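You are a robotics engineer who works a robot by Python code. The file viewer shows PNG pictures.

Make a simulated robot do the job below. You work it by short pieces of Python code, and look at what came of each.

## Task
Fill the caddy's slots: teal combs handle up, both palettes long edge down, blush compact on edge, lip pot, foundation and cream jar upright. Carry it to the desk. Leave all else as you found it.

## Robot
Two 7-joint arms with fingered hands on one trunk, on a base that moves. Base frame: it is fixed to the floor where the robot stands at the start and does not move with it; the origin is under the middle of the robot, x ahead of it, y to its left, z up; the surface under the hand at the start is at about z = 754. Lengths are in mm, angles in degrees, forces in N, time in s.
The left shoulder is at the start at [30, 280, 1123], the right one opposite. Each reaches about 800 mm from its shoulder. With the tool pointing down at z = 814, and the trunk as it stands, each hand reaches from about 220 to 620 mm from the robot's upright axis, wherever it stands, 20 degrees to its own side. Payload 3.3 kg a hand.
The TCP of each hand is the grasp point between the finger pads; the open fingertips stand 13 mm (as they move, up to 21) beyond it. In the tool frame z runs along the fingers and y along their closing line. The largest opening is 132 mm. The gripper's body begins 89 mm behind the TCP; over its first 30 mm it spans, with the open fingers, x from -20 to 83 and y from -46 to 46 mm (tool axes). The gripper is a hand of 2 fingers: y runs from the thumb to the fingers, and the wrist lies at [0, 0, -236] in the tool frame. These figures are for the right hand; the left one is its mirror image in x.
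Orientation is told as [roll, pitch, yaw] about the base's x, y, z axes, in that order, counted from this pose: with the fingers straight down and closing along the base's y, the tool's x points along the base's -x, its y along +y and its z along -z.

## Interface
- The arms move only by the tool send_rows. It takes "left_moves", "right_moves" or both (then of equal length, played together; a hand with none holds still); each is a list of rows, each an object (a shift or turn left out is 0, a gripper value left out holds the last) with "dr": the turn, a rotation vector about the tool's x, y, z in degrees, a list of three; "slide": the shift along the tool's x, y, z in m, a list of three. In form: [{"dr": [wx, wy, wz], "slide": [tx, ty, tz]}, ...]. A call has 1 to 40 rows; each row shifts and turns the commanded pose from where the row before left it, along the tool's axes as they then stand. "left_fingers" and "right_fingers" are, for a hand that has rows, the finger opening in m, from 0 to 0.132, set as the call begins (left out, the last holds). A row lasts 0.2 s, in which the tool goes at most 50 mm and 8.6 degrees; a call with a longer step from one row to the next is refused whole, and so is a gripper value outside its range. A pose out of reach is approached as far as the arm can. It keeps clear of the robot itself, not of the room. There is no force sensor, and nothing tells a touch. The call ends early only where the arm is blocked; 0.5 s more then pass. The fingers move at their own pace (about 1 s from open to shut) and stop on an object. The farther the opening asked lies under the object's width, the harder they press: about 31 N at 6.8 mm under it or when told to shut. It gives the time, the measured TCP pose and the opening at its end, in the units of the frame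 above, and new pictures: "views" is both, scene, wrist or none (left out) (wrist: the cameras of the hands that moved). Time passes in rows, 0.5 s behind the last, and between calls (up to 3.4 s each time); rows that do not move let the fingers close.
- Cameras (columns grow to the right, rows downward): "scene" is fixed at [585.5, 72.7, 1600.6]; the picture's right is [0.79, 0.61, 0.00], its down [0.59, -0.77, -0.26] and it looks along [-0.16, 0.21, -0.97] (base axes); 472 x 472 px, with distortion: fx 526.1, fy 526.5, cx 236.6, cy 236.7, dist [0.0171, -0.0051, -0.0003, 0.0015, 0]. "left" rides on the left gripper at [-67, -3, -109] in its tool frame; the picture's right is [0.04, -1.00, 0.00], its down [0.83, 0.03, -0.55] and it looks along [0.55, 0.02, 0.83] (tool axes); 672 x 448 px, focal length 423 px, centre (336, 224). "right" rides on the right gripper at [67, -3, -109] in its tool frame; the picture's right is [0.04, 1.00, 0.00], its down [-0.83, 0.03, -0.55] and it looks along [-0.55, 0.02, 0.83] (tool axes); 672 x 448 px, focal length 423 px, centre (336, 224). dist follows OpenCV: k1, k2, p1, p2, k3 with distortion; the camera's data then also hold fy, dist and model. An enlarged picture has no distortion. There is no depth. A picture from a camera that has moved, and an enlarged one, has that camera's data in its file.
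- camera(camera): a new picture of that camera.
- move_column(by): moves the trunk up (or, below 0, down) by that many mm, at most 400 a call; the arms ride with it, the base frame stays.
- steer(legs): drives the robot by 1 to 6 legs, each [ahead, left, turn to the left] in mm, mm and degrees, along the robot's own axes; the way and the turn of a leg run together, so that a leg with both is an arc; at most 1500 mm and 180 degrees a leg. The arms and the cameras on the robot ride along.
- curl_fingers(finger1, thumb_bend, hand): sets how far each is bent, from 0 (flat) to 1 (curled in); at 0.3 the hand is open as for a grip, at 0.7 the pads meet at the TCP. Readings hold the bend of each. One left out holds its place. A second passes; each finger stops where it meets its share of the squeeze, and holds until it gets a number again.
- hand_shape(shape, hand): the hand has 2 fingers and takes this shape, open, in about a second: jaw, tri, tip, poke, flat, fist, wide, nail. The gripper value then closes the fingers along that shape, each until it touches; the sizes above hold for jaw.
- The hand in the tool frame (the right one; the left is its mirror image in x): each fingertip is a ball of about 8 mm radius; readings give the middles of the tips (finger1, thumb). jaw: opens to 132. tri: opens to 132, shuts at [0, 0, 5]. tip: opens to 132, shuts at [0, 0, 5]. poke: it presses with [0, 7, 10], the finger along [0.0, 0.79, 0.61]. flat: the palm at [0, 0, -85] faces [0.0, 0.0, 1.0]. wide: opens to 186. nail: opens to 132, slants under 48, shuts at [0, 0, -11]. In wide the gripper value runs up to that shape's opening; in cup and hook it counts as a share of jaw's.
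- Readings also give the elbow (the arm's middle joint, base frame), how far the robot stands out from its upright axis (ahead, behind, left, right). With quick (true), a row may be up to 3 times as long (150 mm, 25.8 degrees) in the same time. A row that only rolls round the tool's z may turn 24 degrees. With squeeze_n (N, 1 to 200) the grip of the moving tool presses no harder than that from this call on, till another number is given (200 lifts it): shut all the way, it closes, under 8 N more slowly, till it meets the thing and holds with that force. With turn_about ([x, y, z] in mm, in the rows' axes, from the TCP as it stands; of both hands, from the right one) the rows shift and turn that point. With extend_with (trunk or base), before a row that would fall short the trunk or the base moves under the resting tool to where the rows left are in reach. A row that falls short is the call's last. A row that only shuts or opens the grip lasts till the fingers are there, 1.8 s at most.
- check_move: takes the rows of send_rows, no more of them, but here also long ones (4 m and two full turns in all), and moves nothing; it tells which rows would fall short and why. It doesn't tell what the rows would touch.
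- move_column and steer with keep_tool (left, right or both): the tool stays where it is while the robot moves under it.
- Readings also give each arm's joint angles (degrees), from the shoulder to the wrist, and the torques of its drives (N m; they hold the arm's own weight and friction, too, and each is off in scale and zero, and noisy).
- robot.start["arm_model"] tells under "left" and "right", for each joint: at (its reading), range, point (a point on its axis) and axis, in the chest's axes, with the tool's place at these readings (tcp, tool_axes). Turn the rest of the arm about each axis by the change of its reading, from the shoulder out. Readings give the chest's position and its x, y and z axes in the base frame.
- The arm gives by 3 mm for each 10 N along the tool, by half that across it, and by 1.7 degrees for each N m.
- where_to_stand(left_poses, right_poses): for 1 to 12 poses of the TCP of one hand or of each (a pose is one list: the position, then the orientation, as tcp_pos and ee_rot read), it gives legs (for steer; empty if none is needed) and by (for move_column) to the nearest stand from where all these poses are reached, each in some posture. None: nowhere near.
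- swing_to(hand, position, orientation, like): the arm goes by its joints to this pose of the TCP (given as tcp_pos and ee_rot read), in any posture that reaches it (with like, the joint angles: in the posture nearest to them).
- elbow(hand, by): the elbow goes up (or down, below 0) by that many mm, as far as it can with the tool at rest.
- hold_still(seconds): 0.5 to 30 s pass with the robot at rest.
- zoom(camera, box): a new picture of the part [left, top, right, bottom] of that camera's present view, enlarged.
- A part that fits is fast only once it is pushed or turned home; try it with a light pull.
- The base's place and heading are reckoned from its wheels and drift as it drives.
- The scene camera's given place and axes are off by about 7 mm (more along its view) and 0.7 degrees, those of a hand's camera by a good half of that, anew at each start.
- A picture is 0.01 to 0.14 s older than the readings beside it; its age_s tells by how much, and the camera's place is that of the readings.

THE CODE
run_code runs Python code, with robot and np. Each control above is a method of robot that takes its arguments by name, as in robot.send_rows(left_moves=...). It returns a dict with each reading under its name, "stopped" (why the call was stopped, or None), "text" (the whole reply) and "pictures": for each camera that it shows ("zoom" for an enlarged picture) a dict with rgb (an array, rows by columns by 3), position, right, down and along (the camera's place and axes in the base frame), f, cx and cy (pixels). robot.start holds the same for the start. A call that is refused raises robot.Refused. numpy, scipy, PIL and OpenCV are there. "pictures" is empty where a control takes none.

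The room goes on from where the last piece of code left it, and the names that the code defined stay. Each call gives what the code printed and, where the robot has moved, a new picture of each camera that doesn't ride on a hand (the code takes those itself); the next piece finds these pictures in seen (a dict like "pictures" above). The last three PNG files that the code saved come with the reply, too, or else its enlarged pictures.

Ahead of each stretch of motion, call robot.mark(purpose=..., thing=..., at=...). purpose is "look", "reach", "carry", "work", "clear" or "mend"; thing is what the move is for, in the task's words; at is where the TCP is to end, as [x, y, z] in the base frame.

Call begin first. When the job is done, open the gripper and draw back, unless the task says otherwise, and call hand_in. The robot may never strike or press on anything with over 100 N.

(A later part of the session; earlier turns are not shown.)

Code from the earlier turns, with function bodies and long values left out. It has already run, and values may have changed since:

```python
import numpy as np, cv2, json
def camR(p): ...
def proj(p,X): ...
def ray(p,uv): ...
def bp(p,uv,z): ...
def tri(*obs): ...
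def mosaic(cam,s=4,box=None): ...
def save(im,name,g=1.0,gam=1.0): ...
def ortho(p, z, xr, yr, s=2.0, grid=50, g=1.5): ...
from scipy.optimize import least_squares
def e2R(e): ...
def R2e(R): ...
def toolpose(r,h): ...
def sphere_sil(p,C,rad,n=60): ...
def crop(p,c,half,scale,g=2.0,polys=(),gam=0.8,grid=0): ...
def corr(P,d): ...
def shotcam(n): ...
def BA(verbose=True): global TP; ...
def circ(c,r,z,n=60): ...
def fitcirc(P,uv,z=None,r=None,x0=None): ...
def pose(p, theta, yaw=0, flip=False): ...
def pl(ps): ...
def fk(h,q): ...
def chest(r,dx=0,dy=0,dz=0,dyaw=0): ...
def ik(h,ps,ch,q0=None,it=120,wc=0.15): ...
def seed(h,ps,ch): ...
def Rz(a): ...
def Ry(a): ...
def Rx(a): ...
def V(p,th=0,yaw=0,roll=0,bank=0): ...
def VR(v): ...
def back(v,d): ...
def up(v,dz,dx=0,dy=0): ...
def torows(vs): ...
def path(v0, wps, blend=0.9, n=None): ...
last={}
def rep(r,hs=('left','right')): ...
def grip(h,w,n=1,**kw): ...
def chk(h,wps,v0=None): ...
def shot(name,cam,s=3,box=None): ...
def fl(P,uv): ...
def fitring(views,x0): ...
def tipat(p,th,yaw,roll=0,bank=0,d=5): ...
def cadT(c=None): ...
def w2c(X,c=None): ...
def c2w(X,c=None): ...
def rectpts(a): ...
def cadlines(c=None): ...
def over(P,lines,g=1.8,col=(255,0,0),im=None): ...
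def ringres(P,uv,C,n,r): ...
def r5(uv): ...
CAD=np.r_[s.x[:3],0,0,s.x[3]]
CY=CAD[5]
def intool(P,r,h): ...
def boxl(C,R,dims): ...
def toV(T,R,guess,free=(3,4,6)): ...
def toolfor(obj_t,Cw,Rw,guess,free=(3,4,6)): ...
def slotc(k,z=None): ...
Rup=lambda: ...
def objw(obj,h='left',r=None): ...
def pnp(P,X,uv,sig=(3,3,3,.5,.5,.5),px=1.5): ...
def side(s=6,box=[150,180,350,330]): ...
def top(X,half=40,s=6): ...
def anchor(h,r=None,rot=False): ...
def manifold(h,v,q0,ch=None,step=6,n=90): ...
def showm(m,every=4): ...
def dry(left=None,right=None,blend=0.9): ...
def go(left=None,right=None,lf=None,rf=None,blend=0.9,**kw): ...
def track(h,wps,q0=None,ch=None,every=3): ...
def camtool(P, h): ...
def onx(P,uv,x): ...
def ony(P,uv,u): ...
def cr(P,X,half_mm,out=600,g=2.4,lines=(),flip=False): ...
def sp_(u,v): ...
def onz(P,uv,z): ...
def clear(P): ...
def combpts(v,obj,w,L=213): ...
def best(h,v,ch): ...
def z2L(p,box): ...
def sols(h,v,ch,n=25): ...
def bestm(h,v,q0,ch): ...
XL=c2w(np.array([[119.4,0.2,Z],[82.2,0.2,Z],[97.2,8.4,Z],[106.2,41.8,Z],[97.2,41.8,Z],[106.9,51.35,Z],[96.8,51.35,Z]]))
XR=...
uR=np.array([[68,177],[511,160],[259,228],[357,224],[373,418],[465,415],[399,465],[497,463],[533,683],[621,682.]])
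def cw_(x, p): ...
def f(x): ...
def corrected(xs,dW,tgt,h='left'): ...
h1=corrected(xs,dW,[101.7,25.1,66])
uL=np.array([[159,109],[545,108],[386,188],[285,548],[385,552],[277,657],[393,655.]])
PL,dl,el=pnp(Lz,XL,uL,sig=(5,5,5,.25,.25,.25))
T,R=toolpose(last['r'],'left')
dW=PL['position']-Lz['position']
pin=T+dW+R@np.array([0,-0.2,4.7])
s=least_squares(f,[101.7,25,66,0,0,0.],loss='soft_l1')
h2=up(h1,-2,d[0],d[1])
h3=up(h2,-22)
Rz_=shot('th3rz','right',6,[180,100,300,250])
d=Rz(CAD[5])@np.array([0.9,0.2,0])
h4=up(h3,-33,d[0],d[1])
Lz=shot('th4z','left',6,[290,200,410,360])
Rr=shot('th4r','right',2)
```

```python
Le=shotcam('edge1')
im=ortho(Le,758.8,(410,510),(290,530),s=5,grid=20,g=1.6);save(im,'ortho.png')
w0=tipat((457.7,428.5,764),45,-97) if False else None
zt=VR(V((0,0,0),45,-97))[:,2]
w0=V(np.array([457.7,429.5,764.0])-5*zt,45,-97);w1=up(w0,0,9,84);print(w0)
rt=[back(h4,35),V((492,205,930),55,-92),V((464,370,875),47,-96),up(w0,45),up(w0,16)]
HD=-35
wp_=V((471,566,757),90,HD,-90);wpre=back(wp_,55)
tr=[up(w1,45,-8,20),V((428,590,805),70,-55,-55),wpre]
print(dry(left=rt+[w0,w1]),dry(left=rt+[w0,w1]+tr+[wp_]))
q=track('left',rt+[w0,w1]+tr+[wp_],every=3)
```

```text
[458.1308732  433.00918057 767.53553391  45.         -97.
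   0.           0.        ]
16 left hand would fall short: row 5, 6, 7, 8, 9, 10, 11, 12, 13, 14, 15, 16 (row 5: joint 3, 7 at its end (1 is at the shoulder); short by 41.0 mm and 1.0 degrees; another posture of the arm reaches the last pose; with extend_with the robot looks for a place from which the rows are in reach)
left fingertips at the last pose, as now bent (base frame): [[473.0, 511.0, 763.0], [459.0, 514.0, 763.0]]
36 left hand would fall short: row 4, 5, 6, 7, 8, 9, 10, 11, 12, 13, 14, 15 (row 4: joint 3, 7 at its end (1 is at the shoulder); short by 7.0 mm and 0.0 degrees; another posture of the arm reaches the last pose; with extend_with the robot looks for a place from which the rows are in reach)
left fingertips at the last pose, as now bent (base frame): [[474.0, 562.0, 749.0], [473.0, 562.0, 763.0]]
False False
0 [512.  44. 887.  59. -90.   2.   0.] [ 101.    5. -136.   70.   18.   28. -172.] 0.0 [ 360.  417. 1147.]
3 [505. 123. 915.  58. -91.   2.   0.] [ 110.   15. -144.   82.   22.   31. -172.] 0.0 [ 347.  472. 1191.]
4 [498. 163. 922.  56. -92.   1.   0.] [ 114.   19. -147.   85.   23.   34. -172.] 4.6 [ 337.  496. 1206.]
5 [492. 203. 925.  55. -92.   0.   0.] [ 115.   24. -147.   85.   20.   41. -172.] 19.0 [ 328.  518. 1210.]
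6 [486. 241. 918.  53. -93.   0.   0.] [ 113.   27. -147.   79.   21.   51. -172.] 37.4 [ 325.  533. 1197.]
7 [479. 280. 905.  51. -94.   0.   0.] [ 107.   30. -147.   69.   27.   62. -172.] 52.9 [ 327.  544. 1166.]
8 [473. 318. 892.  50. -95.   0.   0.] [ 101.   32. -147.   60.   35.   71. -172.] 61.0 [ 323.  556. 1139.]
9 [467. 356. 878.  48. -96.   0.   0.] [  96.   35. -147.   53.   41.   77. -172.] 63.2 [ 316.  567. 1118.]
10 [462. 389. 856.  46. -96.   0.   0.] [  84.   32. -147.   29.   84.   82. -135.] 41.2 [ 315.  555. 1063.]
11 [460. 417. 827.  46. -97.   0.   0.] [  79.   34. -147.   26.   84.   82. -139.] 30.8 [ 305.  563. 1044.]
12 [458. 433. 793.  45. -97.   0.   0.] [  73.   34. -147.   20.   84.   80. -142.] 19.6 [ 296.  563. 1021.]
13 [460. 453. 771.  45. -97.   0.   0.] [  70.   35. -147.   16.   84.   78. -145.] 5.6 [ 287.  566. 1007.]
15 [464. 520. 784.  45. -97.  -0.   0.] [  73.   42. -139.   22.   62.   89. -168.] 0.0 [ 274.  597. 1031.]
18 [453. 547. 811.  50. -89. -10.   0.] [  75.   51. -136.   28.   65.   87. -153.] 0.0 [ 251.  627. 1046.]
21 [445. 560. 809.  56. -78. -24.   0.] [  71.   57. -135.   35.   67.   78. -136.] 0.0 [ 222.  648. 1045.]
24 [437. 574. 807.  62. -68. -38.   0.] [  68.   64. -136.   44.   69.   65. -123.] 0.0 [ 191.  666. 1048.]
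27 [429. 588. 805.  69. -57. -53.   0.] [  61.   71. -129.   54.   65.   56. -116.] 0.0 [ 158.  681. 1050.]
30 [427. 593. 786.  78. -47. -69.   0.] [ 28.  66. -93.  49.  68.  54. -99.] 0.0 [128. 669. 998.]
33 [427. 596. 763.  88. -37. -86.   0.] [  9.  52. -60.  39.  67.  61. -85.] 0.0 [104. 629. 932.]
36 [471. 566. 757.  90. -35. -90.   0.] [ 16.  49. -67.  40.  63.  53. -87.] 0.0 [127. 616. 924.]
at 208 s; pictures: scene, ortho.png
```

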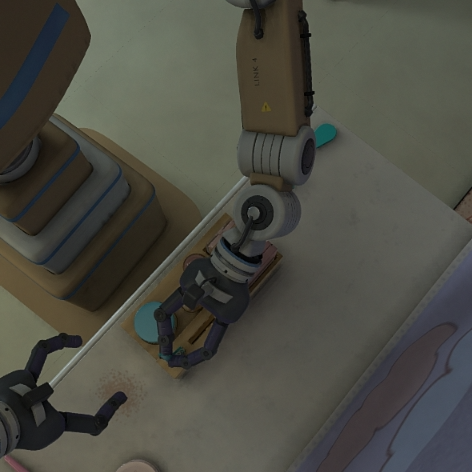

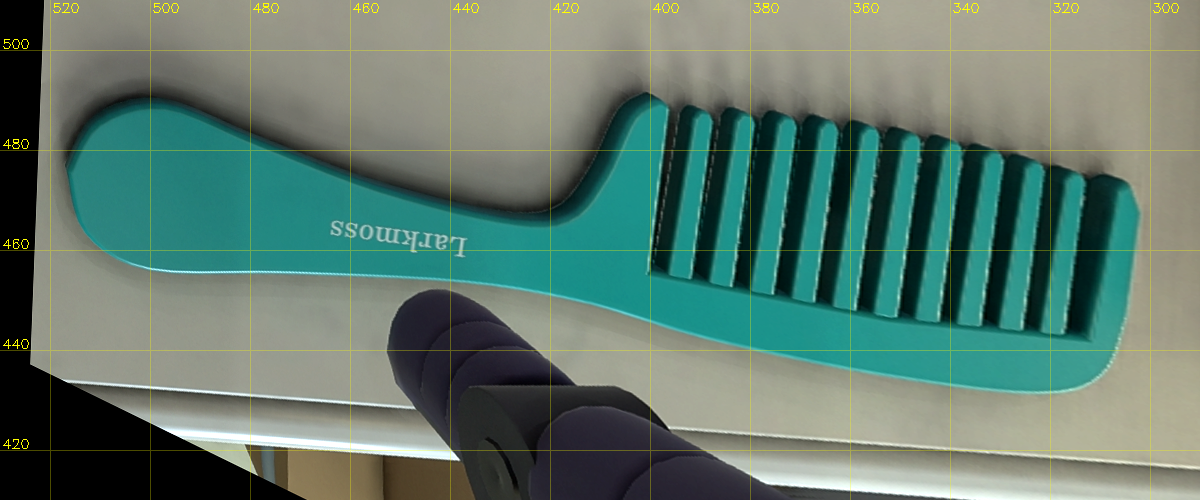

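```python
for th,hd in[(35,-10),(45,-15),(25,-10),(50,-20)]:
    w0=tipat((459,415,763.8),th,hd);w1=up(w0,0,9,84)
    rt=[back(h4,35),V((495,190,930),56,-72),V((462,340,885),th+5,hd-22),up(w0,45),up(w0,14)]
    tr=[up(w1,42,-8,15),V((428,588,805),70,-28,-55),wpre]
    print(th,hd,dry(left=rt+[w0,w1]),dry(left=rt+[w0,w1]+tr+[wp_]))
    q=track('left',rt+[w0,w1]+tr+[wp_],every=4)
```

```text
35 -10 True True
0 [512.  44. 887.  59. -90.   2.   0.] [ 101.    5. -136.   70.   18.   28. -172.] 0.0 [ 360.  417. 1147.]
4 [499. 165. 924.  57. -76.   1.   0.] [ 118.   25. -144.  103.   14.   11. -171.] 0.0 [ 322.  523. 1222.]
8 [475. 282. 902.  46. -47.   0.   0.] [ 129.   40. -146.  128.   -8.  -17. -157.] 0.0 [ 270.  589. 1244.]
12 [458. 389. 838.  37. -18.   0.   0.] [ 124.   44. -146.  133.  -28.  -35. -129.] 0.0 [ 269.  604. 1221.]
16 [462. 490. 775.  35. -10.   0.   0.] [ 112.   63. -146.  122.  -21.  -32. -151.] 0.0 [ 213.  666. 1154.]
20 [446. 542. 808.  48. -17. -21.   0.] [ 116.   93. -146.  122.  -11.  -18. -167.] 0.0 [  77.  705. 1106.]
24 [431. 581. 805.  67. -26. -50.   0.] [  89.   91. -147.  103.   32.   14. -149.] 0.0 [  75.  705. 1103.]
28 [427. 594. 774.  83. -33. -78.   0.] [  33.   64. -118.   54.   84.   22.  -90.] 0.0 [131. 664. 990.]
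32 [471. 566. 757.  90. -35. -90.   0.] [ 19.  44. -70.  28.  73.  55. -76.] 0.0 [140. 595. 909.]
17 left hand would fall short: row 16 (row 16: joint 3, 7 at its end (1 is at the shoulder); short by 32.0 mm and 1.0 degrees; another posture of the arm reaches the last pose; with extend_with the robot looks for a place from which the rows are in reach)
left fingertips at the last pose, as now bent (base frame): [[469.0, 505.0, 762.0], [465.0, 491.0, 763.0]]
31 left hand would fall short: row 15, 18 (row 15: joint 3, 7 at its end (1 is at the shoulder); short by 30.0 mm and 1.0 degrees; another posture of the arm reaches the last pose; with extend_with the robot looks for a place from which the rows are in reach)
left fingertips at the last pose, as now bent (base frame): [[474.0, 562.0, 749.0], [474.0, 562.0, 763.0]]
45 -15 False False
0 [512.  44. 887.  59. -90.   2.   0.] [ 101.    5. -136.   70.   18.   28. -172.] 0.0 [ 360.  417. 1147.]
4 [499. 164. 924.  57. -76.   1.   0.] [ 118.   25. -144.  102.   14.   11. -171.] 0.0 [ 323.  522. 1221.]
8 [471. 299. 897.  52. -47.   0.   0.] [ 124.   50. -146.  130.   -3.  -20. -169.] 0.0 [ 251.  626. 1209.]
12 [456. 407. 814.  46. -18.   0.   0.] [ 109.   60. -146.  133.   -5.  -46. -162.] 0.0 [ 228.  657. 1150.]
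14 [459. 446. 768.  45. -15.   0.   0.] [ 100.   63. -147.  125.    5.  -41. -172.] 2.6 [ 215.  666. 1122.]
15 [462. 484. 772.  45. -15.   0.   0.] [ 105.   70. -147.  122.   -1.  -33. -172.] 8.3 [ 186.  681. 1128.]
16 [460. 509. 791.  45. -15.  -1.   0.] [ 112.   77. -147.  123.   -9.  -28. -172.] 10.7 [ 152.  693. 1132.]
17 [454. 521. 808.  47. -16.  -5.   0.] [ 117.   84. -147.  124.  -13.  -25. -172.] 11.9 [ 119.  701. 1125.]
18 [450. 531. 808.  51. -18. -12.   0.] [ 116.   89. -147.  123.  -10.  -19. -172.] 14.0 [  95.  704. 1113.]
19 [446. 541. 808.  54. -20. -20.   0.] [ 112.   93. -147.  120.   -2.  -12. -172.] 11.9 [  75.  705. 1105.]
20 [442. 552. 807.  58. -22. -28.   0.] [ 101.   95. -143.  117.    9.   -5. -172.] 0.0 [  64.  705. 1104.]
24 [428. 588. 800.  72. -29. -58.   0.] [  76.   84. -146.   94.   51.   19. -134.] 0.0 [ 106.  701. 1091.]
28 [427. 596. 764.  87. -34. -85.   0.] [ 15.  52. -83.  33.  83.  43. -74.] 0.0 [114. 627. 933.]
25 -10 True True
0 [512.  44. 887.  59. -90.   2.   0.] [ 101.    5. -136.   70.   18.   28. -172.] 0.0 [ 360.  417. 1147.]
4 [499. 162. 924.  57. -76.   1.   0.] [ 118.   25. -144.  102.   14.   11. -171.] 0.0 [ 323.  521. 1220.]
8 [478. 269. 906.  42. -51.   0.   0.] [ 131.   34. -146.  124.  -10.  -10. -153.] 0.0 [ 278.  563. 1265.]
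12 [460. 367. 859.  28. -24.   0.   0.] [ 132.   34. -146.  128.  -31.  -16. -125.] 0.0 [ 276.  565. 1265.]
16 [461. 456. 768.  25. -10.   0.   0.] [ 115.   47. -146.  118.  -32.  -23. -131.] 0.0 [ 272.  614. 1185.]
20 [451. 531. 809.  35. -14. -12.   0.] [ 124.   78. -146.  122.  -32.  -20. -151.] 0.0 [ 145.  695. 1148.]
24 [437. 566. 807.  56. -23. -38.   0.] [ 110.   99. -147.  115.    1.   -0. -163.] 0.0 [  45.  703. 1096.]
28 [427. 591. 791.  76. -30. -65.   0.] [  63.   76. -144.   82.   68.   18. -119.] 0.0 [ 132.  692. 1064.]
32 [439. 588. 758.  90. -35. -89.   0.] [ 13.  46. -62.  29.  74.  61. -76.] 0.0 [119. 604. 911.]
16 left hand would fall short: row 7, 8, 13, 14, 15 (row 7: joint 3, 7 at its end (1 is at the shoulder); short by 32.0 mm and 5.0 degrees; another posture of the arm reaches the last pose; with extend_with the robot looks for a place from which the rows are in reach)
left fingertips at the last pose, as now bent (base frame): [[469.0, 504.0, 762.0], [464.0, 491.0, 763.0]]
30 left hand would fall short: row 7, 9, 13, 14 (row 7: joint 3, 7 at its end (1 is at the shoulder); short by 44.0 mm and 8.0 degrees; another posture of the arm reaches the last pose; with extend_with the robot looks for a place from which the rows are in reach)
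left fingertips at the last pose, as now bent (base frame): [[474.0, 562.0, 749.0], [474.0, 562.0, 763.0]]
50 -20 False False
0 [512.  44. 887.  59. -90.   2.   0.] [ 101.    5. -136.   70.   18.   28. -172.] 0.0 [ 360.  417. 1147.]
4 [499. 166. 924.  57. -76.   1.   0.] [ 118.   26. -144.  103.   14.   11. -171.] 0.0 [ 322.  524. 1221.]
6 [483. 244. 914.  56. -61.   0.   0.] [ 123.   40. -147.  120.    7.   -4. -172.] 4.4 [ 281.  589. 1223.]
7 [475. 283. 902.  55. -53.   0.   0.] [ 123.   48. -147.  126.    2.  -12. -172.] 9.7 [ 258.  619. 1211.]
8 [466. 321. 890.  55. -46.   0.   0.] [ 123.   56. -147.  131.   -3.  -20. -172.] 13.5 [ 233.  645. 1195.]
9 [461. 353. 871.  54. -38.   0.   0.] [ 120.   61. -147.  133.   -5.  -27. -172.] 14.7 [ 217.  660. 1178.]
10 [459. 380. 846.  52. -30.   0.   0.] [ 115.   63. -147.  134.   -3.  -34. -172.] 13.8 [ 212.  665. 1162.]
11 [456. 404. 820.  51. -23.   0.   0.] [ 110.   63. -147.  133.    0.  -40. -172.] 13.4 [ 212.  667. 1146.]
12 [456. 418. 788.  50. -20.   0.   0.] [ 103.   61. -147.  129.    4.  -41. -172.] 18.4 [ 223.  661. 1132.]
13 [458. 441. 769.  50. -20.   0.   0.] [ 102.   63. -147.  124.    4.  -37. -172.] 26.1 [ 217.  665. 1127.]
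14 [462. 479. 769.  50. -20.   0.   0.] [ 105.   68. -147.  121.   -1.  -29. -172.] 32.9 [ 191.  678. 1130.]
15 [460. 506. 788.  50. -20.  -0.   0.] [ 112.   75. -147.  121.   -9.  -25. -172.] 36.1 [ 159.  691. 1134.]
16 [455. 520. 806.  51. -21.  -4.   0.] [ 118.   83. -147.  123.  -14.  -21. -172.] 35.2 [ 125.  700. 1128.]
17 [451. 530. 808.  54. -22. -11.   0.] [ 116.   88. -147.  120.   -9.  -15. -172.] 32.9 [ 100.  704. 1116.]
18 [447. 540. 808.  57. -23. -19.   0.] [ 110.   91. -147.  116.    1.   -7. -172.] 25.6 [  83.  705. 1108.]
20 [439. 561. 806.  63. -25. -34.   0.] [  17.   92.  -70.  110.   25.    5. -165.] 0.0 [  81.  705. 1114.]
24 [427. 591. 792.  75. -30. -64.   0.] [  11.   82.  -75.   88.   47.   27. -130.] 0.0 [  85.  698. 1060.]
28 [438. 589. 758.  89. -35. -89.   0.] [  8.  52. -56.  45.  59.  58. -91.] 0.0 [ 99. 629. 932.]
at 208 s; pictures: scene
```

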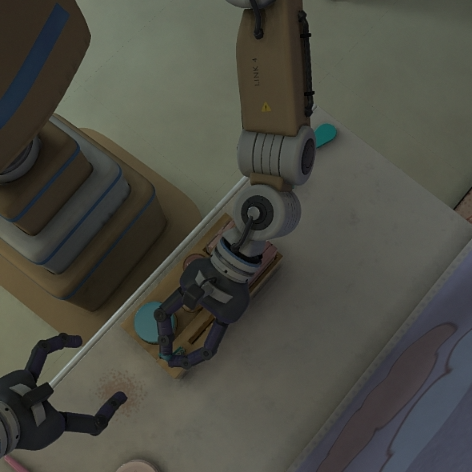

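```python
th,hd=25,-5
w0=tipat((459,415,763.8),th,hd);w1=up(w0,0,9,84)
rt=[(back(h4,38),20),V((495,185,930),52,-68),V((462,335,885),th+5,hd-22),up(w0,50),up(w0,18)]
assert dry(left=rt+[w0,w1])
robot.mark(purpose='clear',thing='tail comb',at=list(back(h4,38)[:3]))
r=grip('left',28,n=1)
robot.mark(purpose='reach',thing='wide comb',at=list(w0[:3]))
r=go(left=rt,lf=26)
tq0=np.array(r['left_joint torques'])
L=shot('wc0','left',2);save(over(L,[]),'L_now.png')
Rr=shot('wc0r','right',2);save(over(Rr,[])[::-1,::-1],'R_now.png')
```

```text
left t 209.0 tcp [508.7  42.7 886.1] err [-3.1 -1.2 -1.4] rot err [-0.08 -0.12  0.14] w 28.0 q [101.2, 5.3, -134.8, 72.3, 15.6, 26.2, -173.8] elb [356.1, 424.2, 1150.4]
[[0.1, 21.8, 4.8], [-0.3, -21.3, 4.9]] [0.61, 0.62]
rows 17
left t 213.5 tcp [457.2 411.8 785.9] err [ 0.3 -3.4 -0.4] rot err [ 0.09 -0.01 -0.26] w 25.6 q [103.6, 44.0, -123.0, 122.1, -54.2, -29.8, -114.2] elb [289.8, 604.4, 1160.4]
at 214 s; pictures: scene, L_now.png, R_now.png
```

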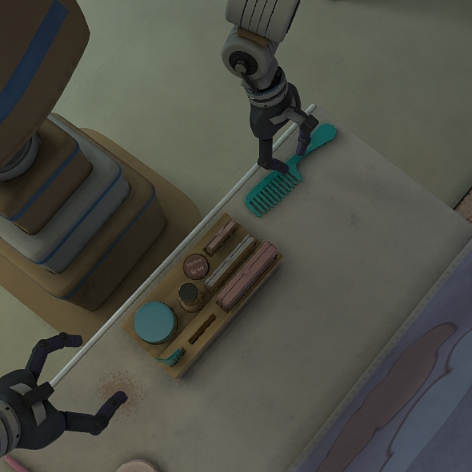

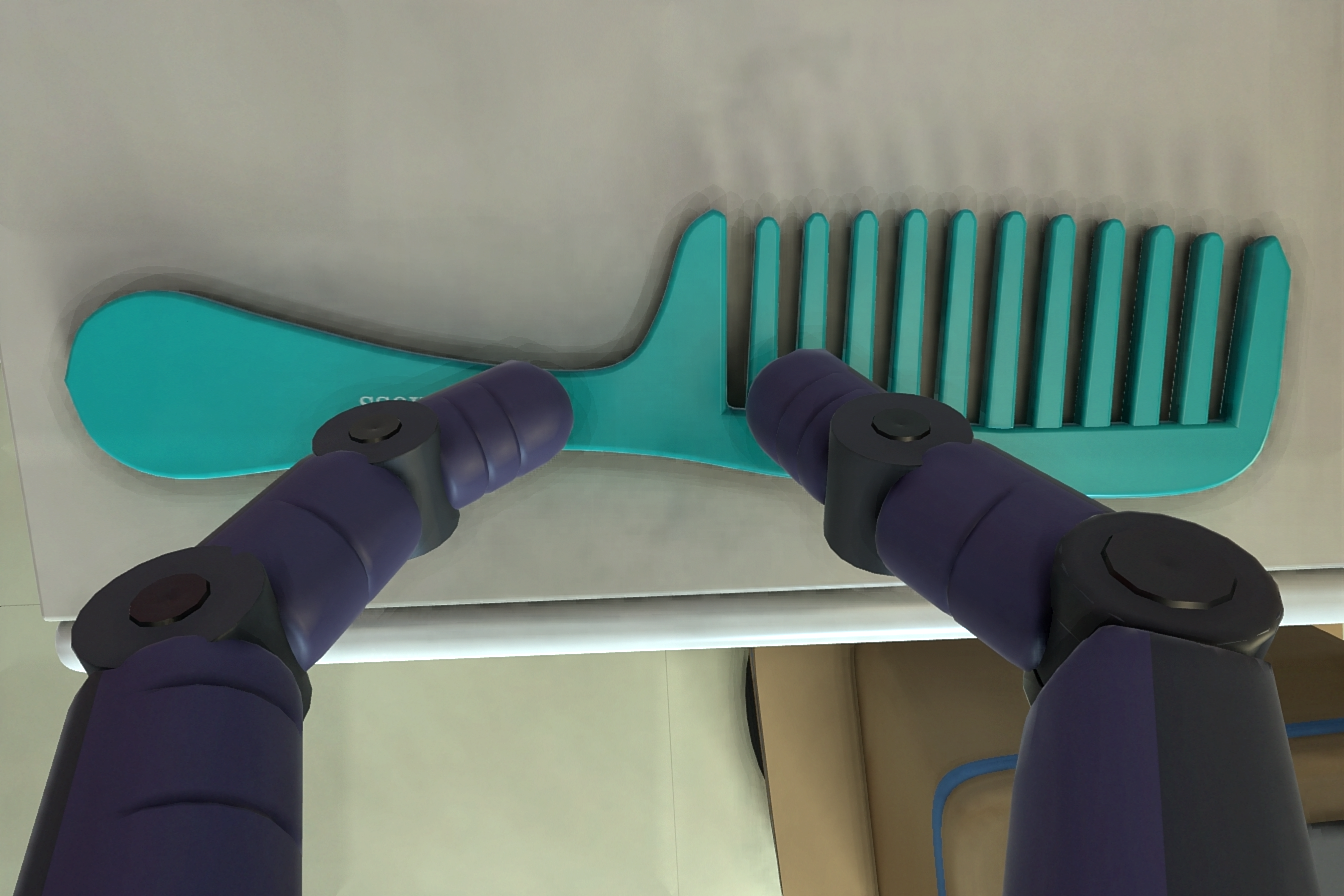

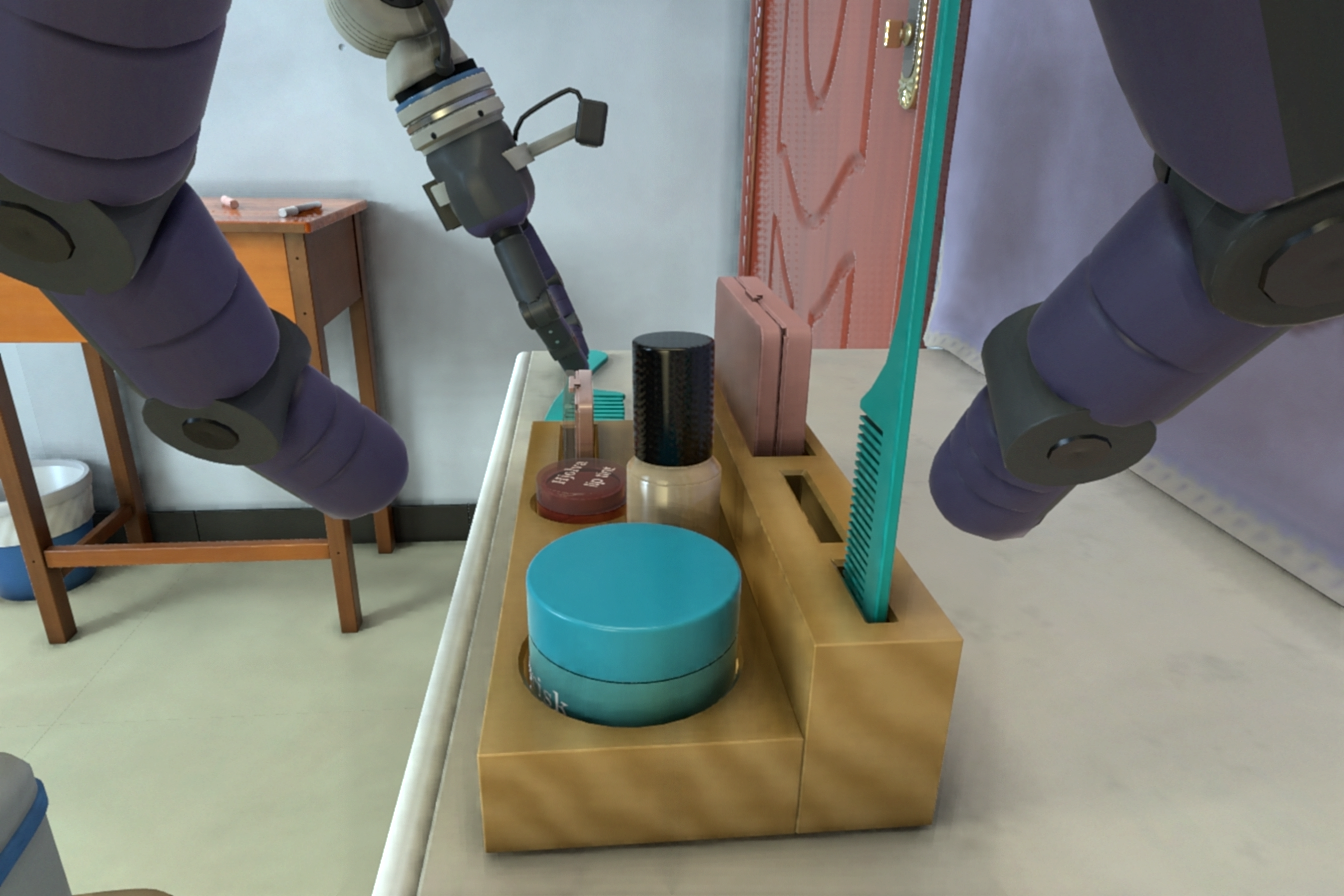

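```python
im=ortho(L,759,(410,510),(290,545),s=5,grid=10,g=1.6);save(im,'ortho.png')
T,R=toolpose(last['r'],'left');print(T+np.array(last['r']['left_fingertips'])@R.T)
```

```text
[[460.89555302 432.65545025 781.90336606]
 [456.83671631 391.25465156 780.94957755]]
at 214 s; pictures: ortho.png
```

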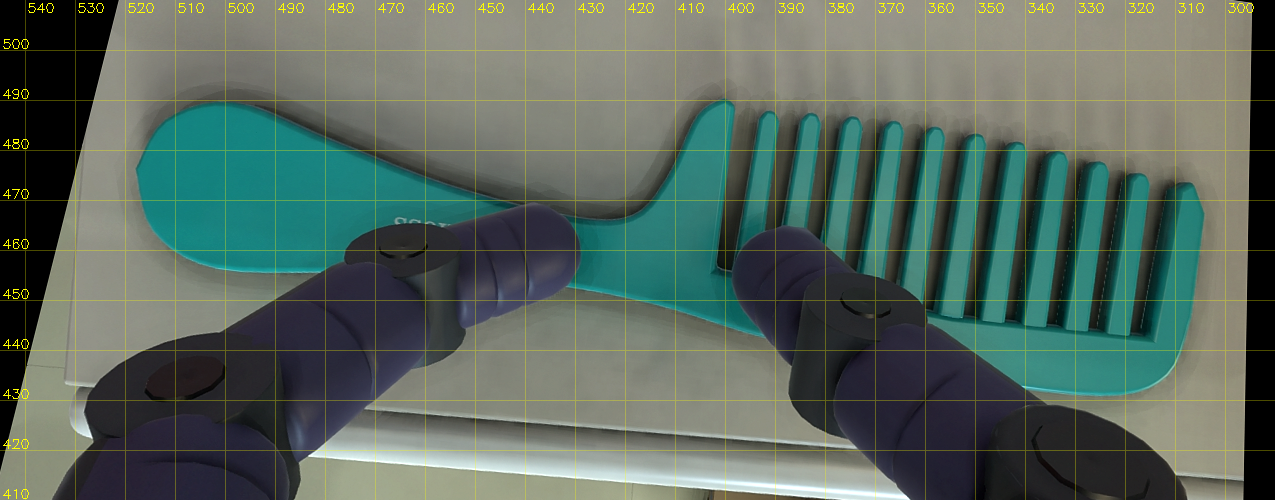

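```python
w0=tipat((458.6,418,764.3),th,hd);w1=up(w0,0,8,84)
r=go(left=[(up(w0,6),8),(w0,3)],lf=3,blend=0.7)
T,R=toolpose(last['r'],'left');print(T+np.array(last['r']['left_fingertips'])@R.T)
print(np.array(r['left_joint torques'])-tq0)
L=shot('wc1','left',2);save(over(L,[]),'L_now.png')
Rz_=shot('wc1r','right',6,[340,230,420,300]);save(over(Rz_,[])[::-1,::-1],'R_z.png')
```

```text
rows 5
left t 215.0 tcp [458.  414.6 769.9] err [ 1.5 -3.6  1.1] rot err [-0.03 -0.3  -0.2 ] w 8.2 q [100.7, 44.6, -123.6, 120.5, -51.2, -31.8, -117.4] elb [291.2, 606.6, 1149.0]
[[458.56351019 417.96276743 769.35755047]
 [457.77369011 405.78422885 767.51652295]]
[-2.51  1.5  -1.85  0.41 -0.75  0.47  0.01]
at 215 s; pictures: scene, L_now.png, R_z.png
```

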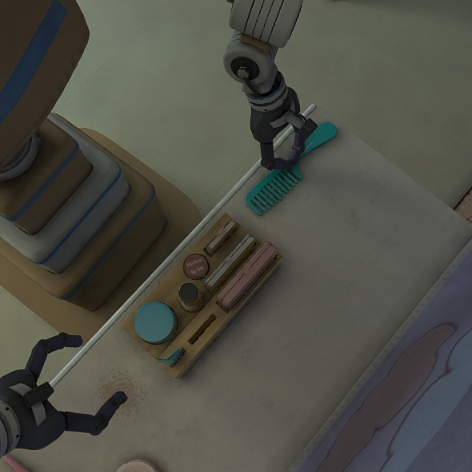

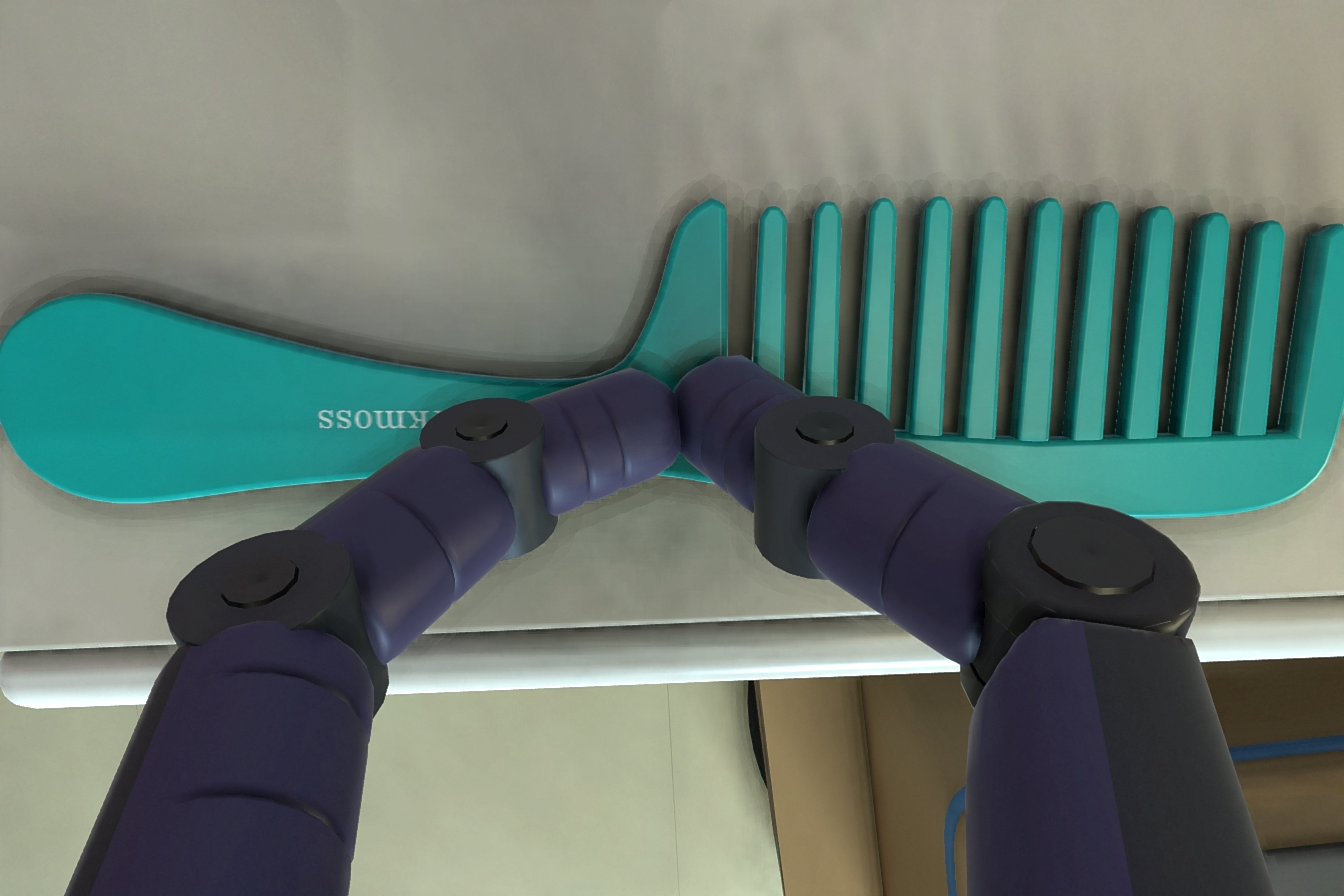

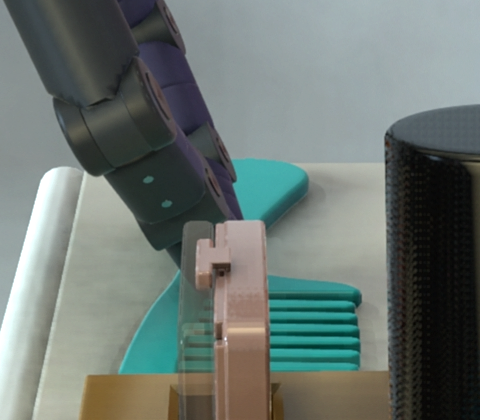

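```python
robot.mark(purpose='carry',thing='wide comb',at=list(w1[:3]))
r=go(left=[(up(w0,0,2.5,28),10)],blend=0.7)
print(np.array(r['left_joint torques'])-tq0,r['left_fingertips'])
L=shot('wc2','left',2);save(over(L,[]),'L_now.png')
```

```text
rows 5
left t 216.5 tcp [459.  443.6 770.2] err [ 0.  -2.6  1.4] rot err [-0.11 -0.19 -0.34] w 5.5 q [101.2, 50.8, -124.2, 119.5, -48.7, -29.9, -125.0] elb [267.9, 626.6, 1148.3]
[-0.97  0.44 -1.03  0.47 -0.4   0.35  0.04] [[-0.2, 2.8, 2.1], [0.2, -8.9, 4.4]]
at 216 s; pictures: scene, L_now.png
```

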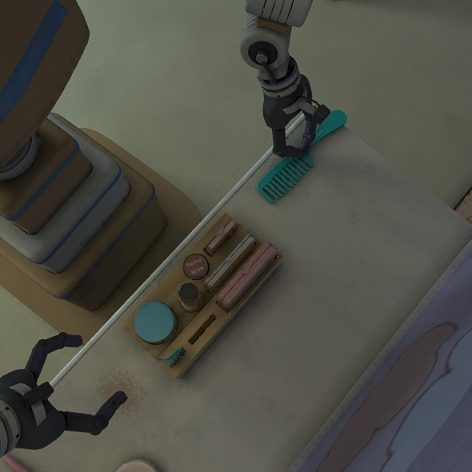

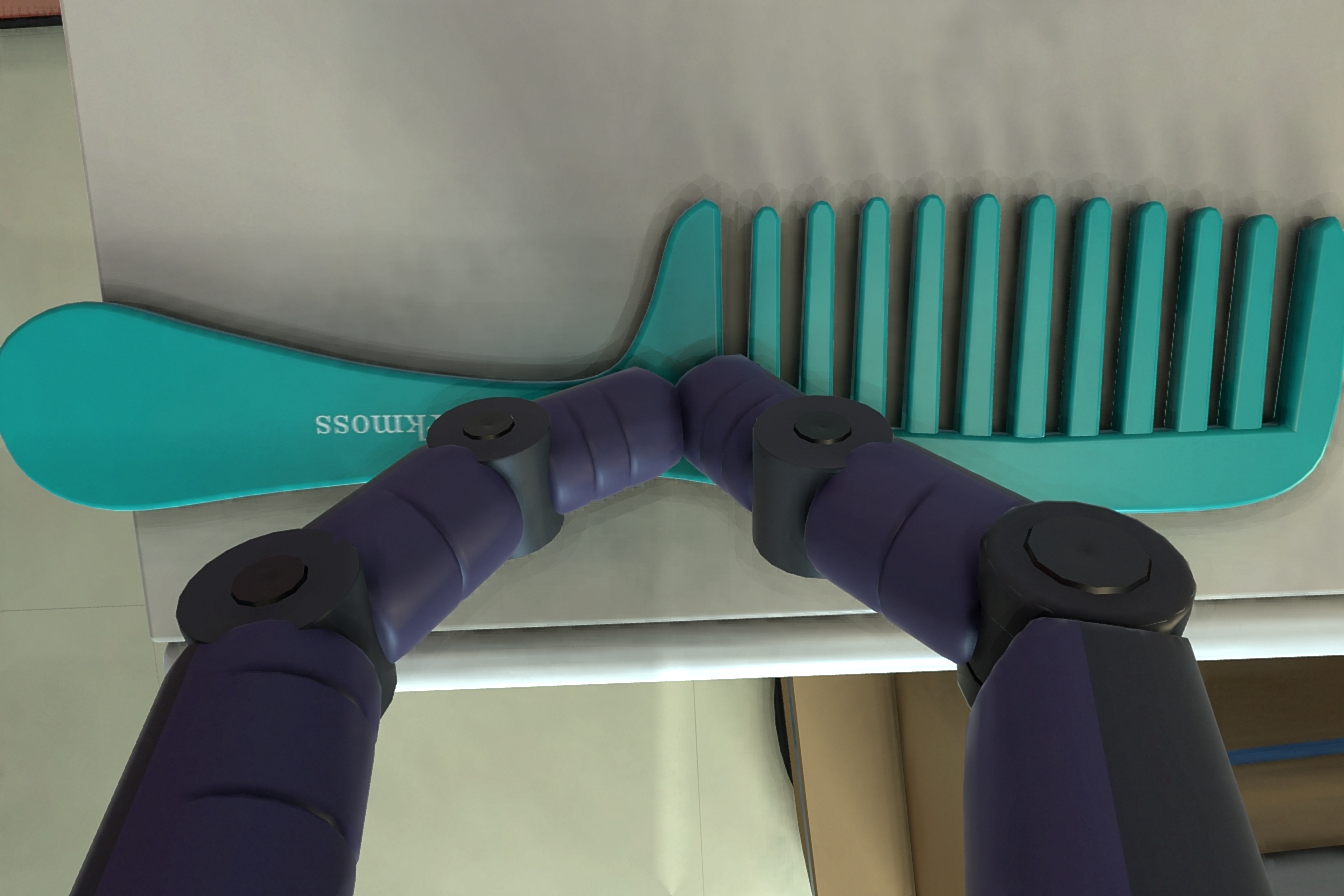

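```python
w1=up(w0,0,8,81)
r=go(left=[(w1,15)],blend=0.7)
print(np.array(r['left_joint torques'])-tq0,r['left_fingertips'])
L=shot('wc3','left',2);save(over(L,[]),'L_now.png')
im=ortho(L,759,(410,520),(370,620),s=5,grid=10,g=1.6);save(im,'ortho.png')
```

```text
rows 5
left t 218.0 tcp [463.5 496.2 770.4] err [-1.  -3.   1.6] rot err [-0.12 -0.29 -0.24] w 3.2 q [103.3, 60.9, -124.4, 116.7, -46.3, -24.5, -137.6] elb [228.6, 660.9, 1139.6]
[-2.81  0.89 -1.17  0.02 -0.69  0.15  0.01] [[-0.2, 2.8, 2.1], [0.2, -8.9, 4.4]]
at 218 s; pictures: scene, L_now.png, ortho.png
```

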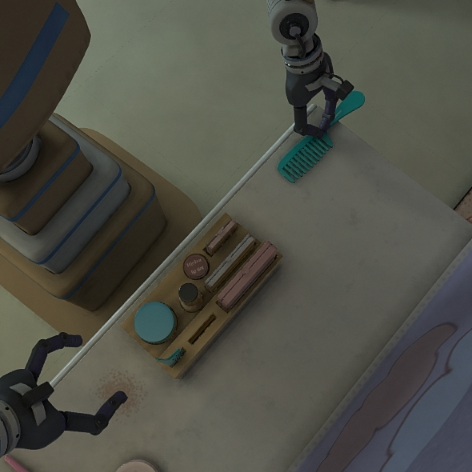

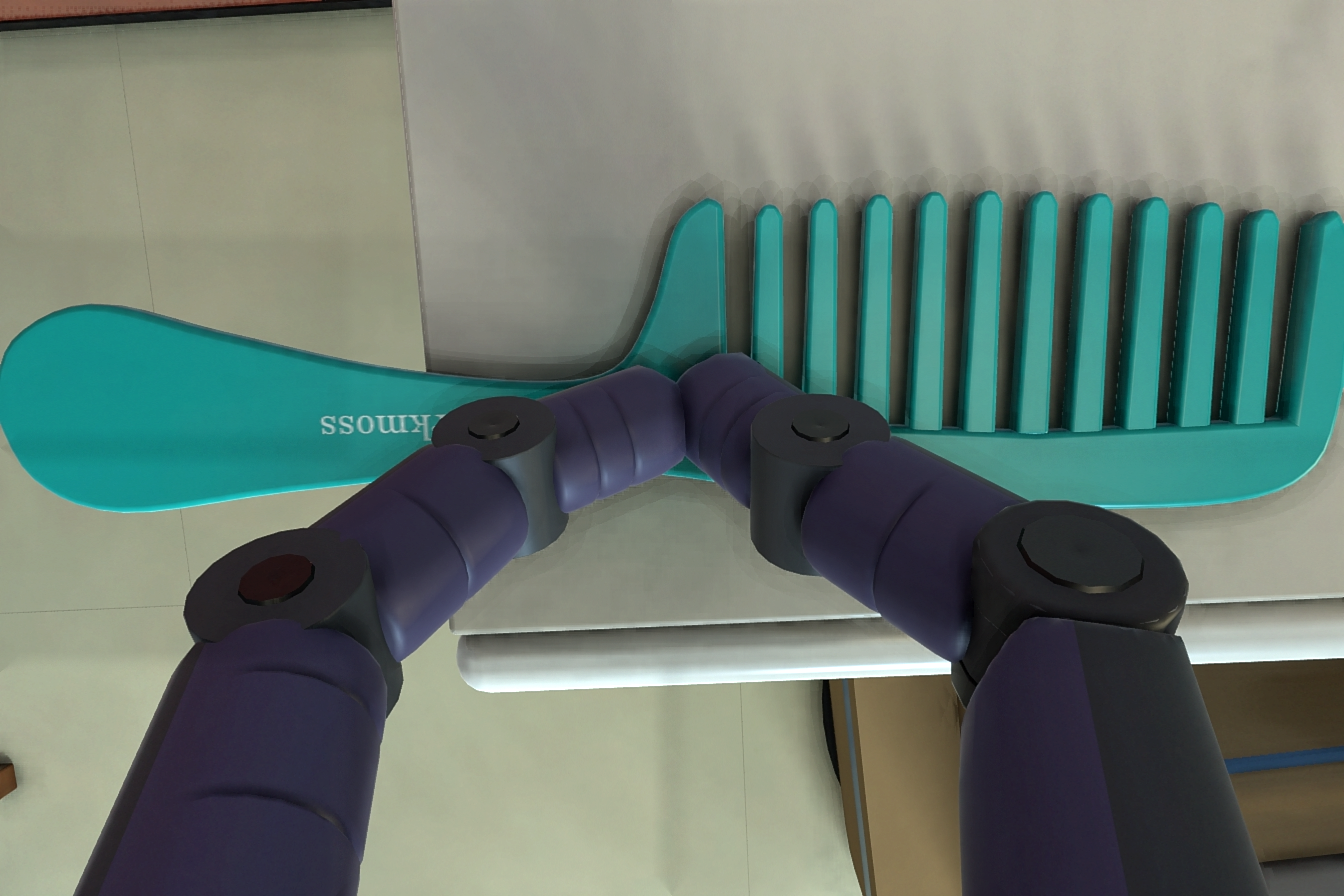

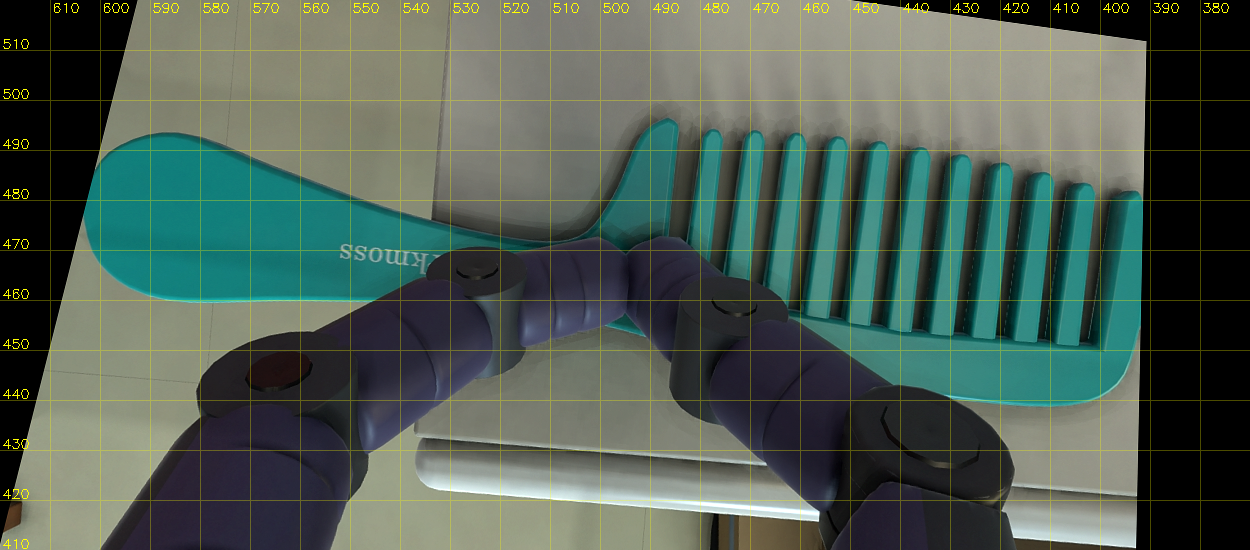

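```python
HD=-38
wp_=tipat((472,562,756.5),90,HD,-90);wpre=back(wp_,55);print(wp_,wpre)
tr=[(up(w1,18),12),up(w1,48,-10,18),V((426,590,808),70,-30,-55),wpre]
ax=np.array([-np.cos(np.radians(82.3)),-np.sin(np.radians(82.3)),0]);Rw=np.array([ax,np.cross([0,0,1],ax),[0,0,1.]]).T
obj=(VR(wp_).T@(np.array([459.8,391.5,756.8])-wp_[:3]),VR(wp_).T@Rw)
wl=toolfor(obj,slotc('wide')+[0.8,2.5,12],Rup(),V((0,0,0),58,CY-90,0),(3,4,5));print(wl)
cw=[up(wp_,32,2,-15),V((505,490,900),85,-48,-63),V((535,330,1050),72,-72,-25),V((525,185,1070),61,-90,-3),up(wl,42,2,6),up(wl,13)]
print(dry(left=tr+[wp_]),dry(left=tr+[wp_]+cw+[up(wl,-65)]))
robot.mark(purpose='reach',thing='wide comb',at=list(wp_[:3]))
r=go(left=tr,lf=34)
L=shot('wc4','left',2);save(over(L,[]),'L_now.png')
```

```text
[468.05994623 565.07830738 756.5         90.         -38.
 -90.           0.        ] [424.71935478 598.93968852 756.5         90.         -38.
 -90.           0.        ]
[ 5.16339187e+02  1.12974186e+02  1.00010793e+03  5.97000000e+01
 -9.44985593e+01 -2.86074214e-11  0.00000000e+00]
True True
rows 18
left t 222.2 tcp [423.1 596.6 755.8] err [-1.6 -2.3 -0.7] rot err [-0.06 -0.08 -0.2 ] w 34.3 q [9.0, 46.0, -49.2, 31.2, 66.5, 72.5, -80.0] elb [109.7, 611.6, 910.9]
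at 222 s; pictures: scene, L_now.png
```

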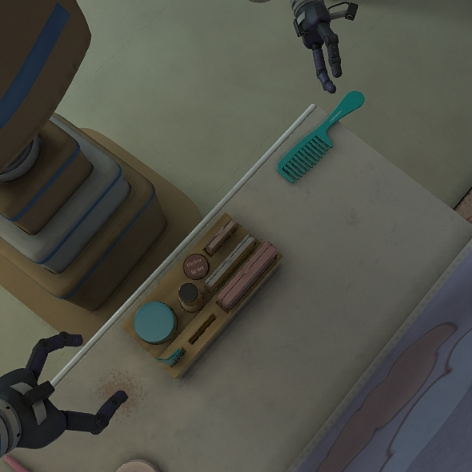

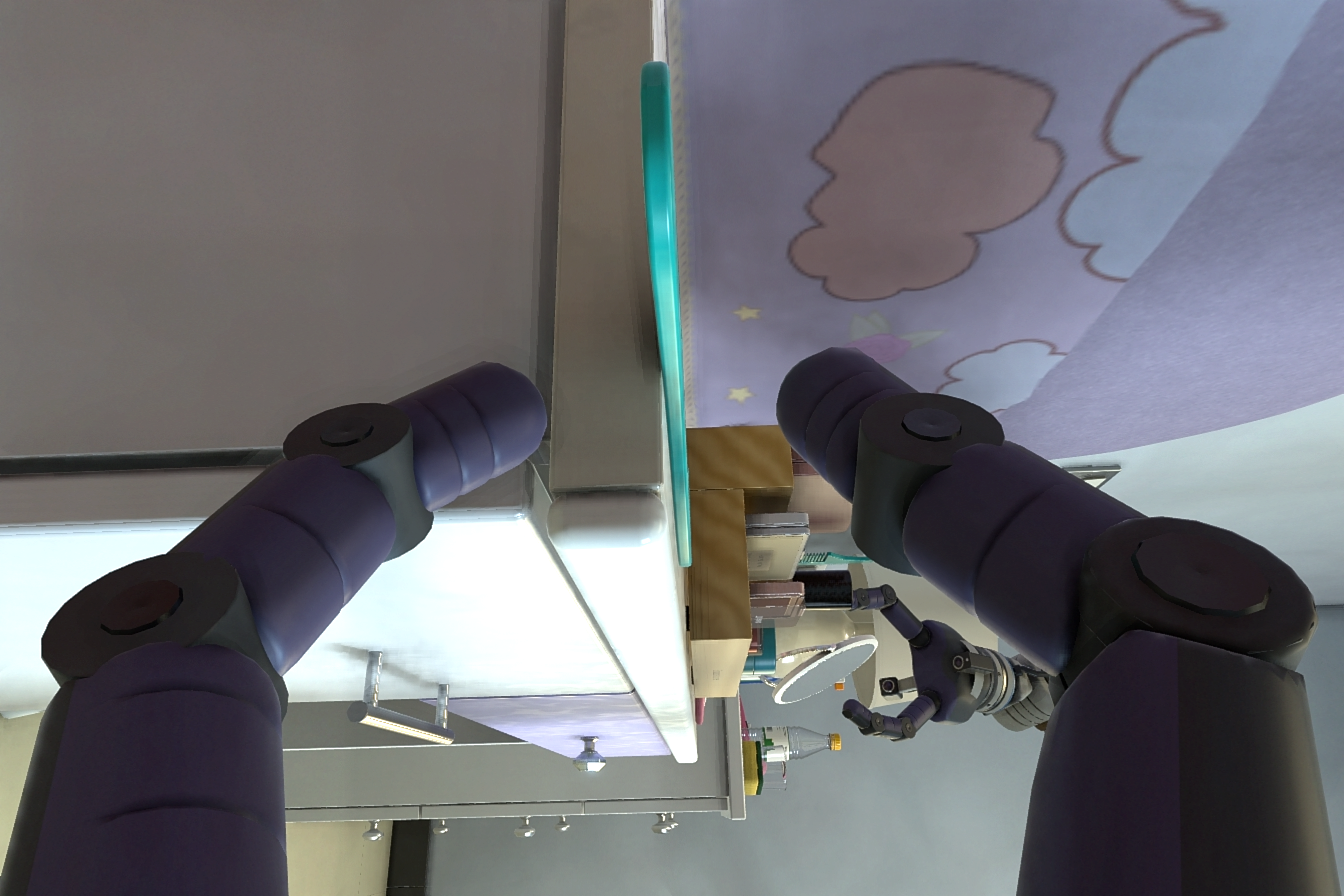

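```python
Lt=camtool(L,'left');T,R=toolpose(last['r'],'left')
d=ray(L,np.array([[664,290.],[660,200]]));print([ (L['position']+dd*((460-L['position'][0])/dd[0])).round(1) for dd in d])
wp2=up(wp_,-0.2,1.2,1.8)
r=go(left=[(wp2,16)],lf=18)
print(r['left_fingertips'])
Lz=shot('wc5z','left',6,[250,130,430,290]);save(over(Lz,[]),'L_z.png')
T,R=toolpose(last['r'],'left')
S=top(np.array([470,550,756.]),40,6);im=over(S,[])
c=proj(S,T+5*R[:,2]+[0,-4.5,0])[0];cv2.drawMarker(im,(int(c[0]),int(c[1])),(255,0,0),cv2.MARKER_CROSS,12,1)
save(cv2.resize(im,None,fx=1.5,fy=1.5,interpolation=cv2.INTER_CUBIC),'S_now.png')
```

```text
[array([460. , 573.6, 757.4]), array([460. , 601.7, 757.9])]
rows 6
left t 223.7 tcp [469.1 563.8 755.6] err [-0.2 -3.1 -0.7] rot err [-0.04 -0.22 -0.2 ] w 18.3 q [18.5, 44.3, -66.2, 29.5, 70.0, 60.8, -77.4] elb [140.2, 603.2, 906.5]
[[0.2, 17.0, 4.7], [-0.6, -16.6, 4.8]]
at 224 s; pictures: scene, L_z.png, S_now.png
```

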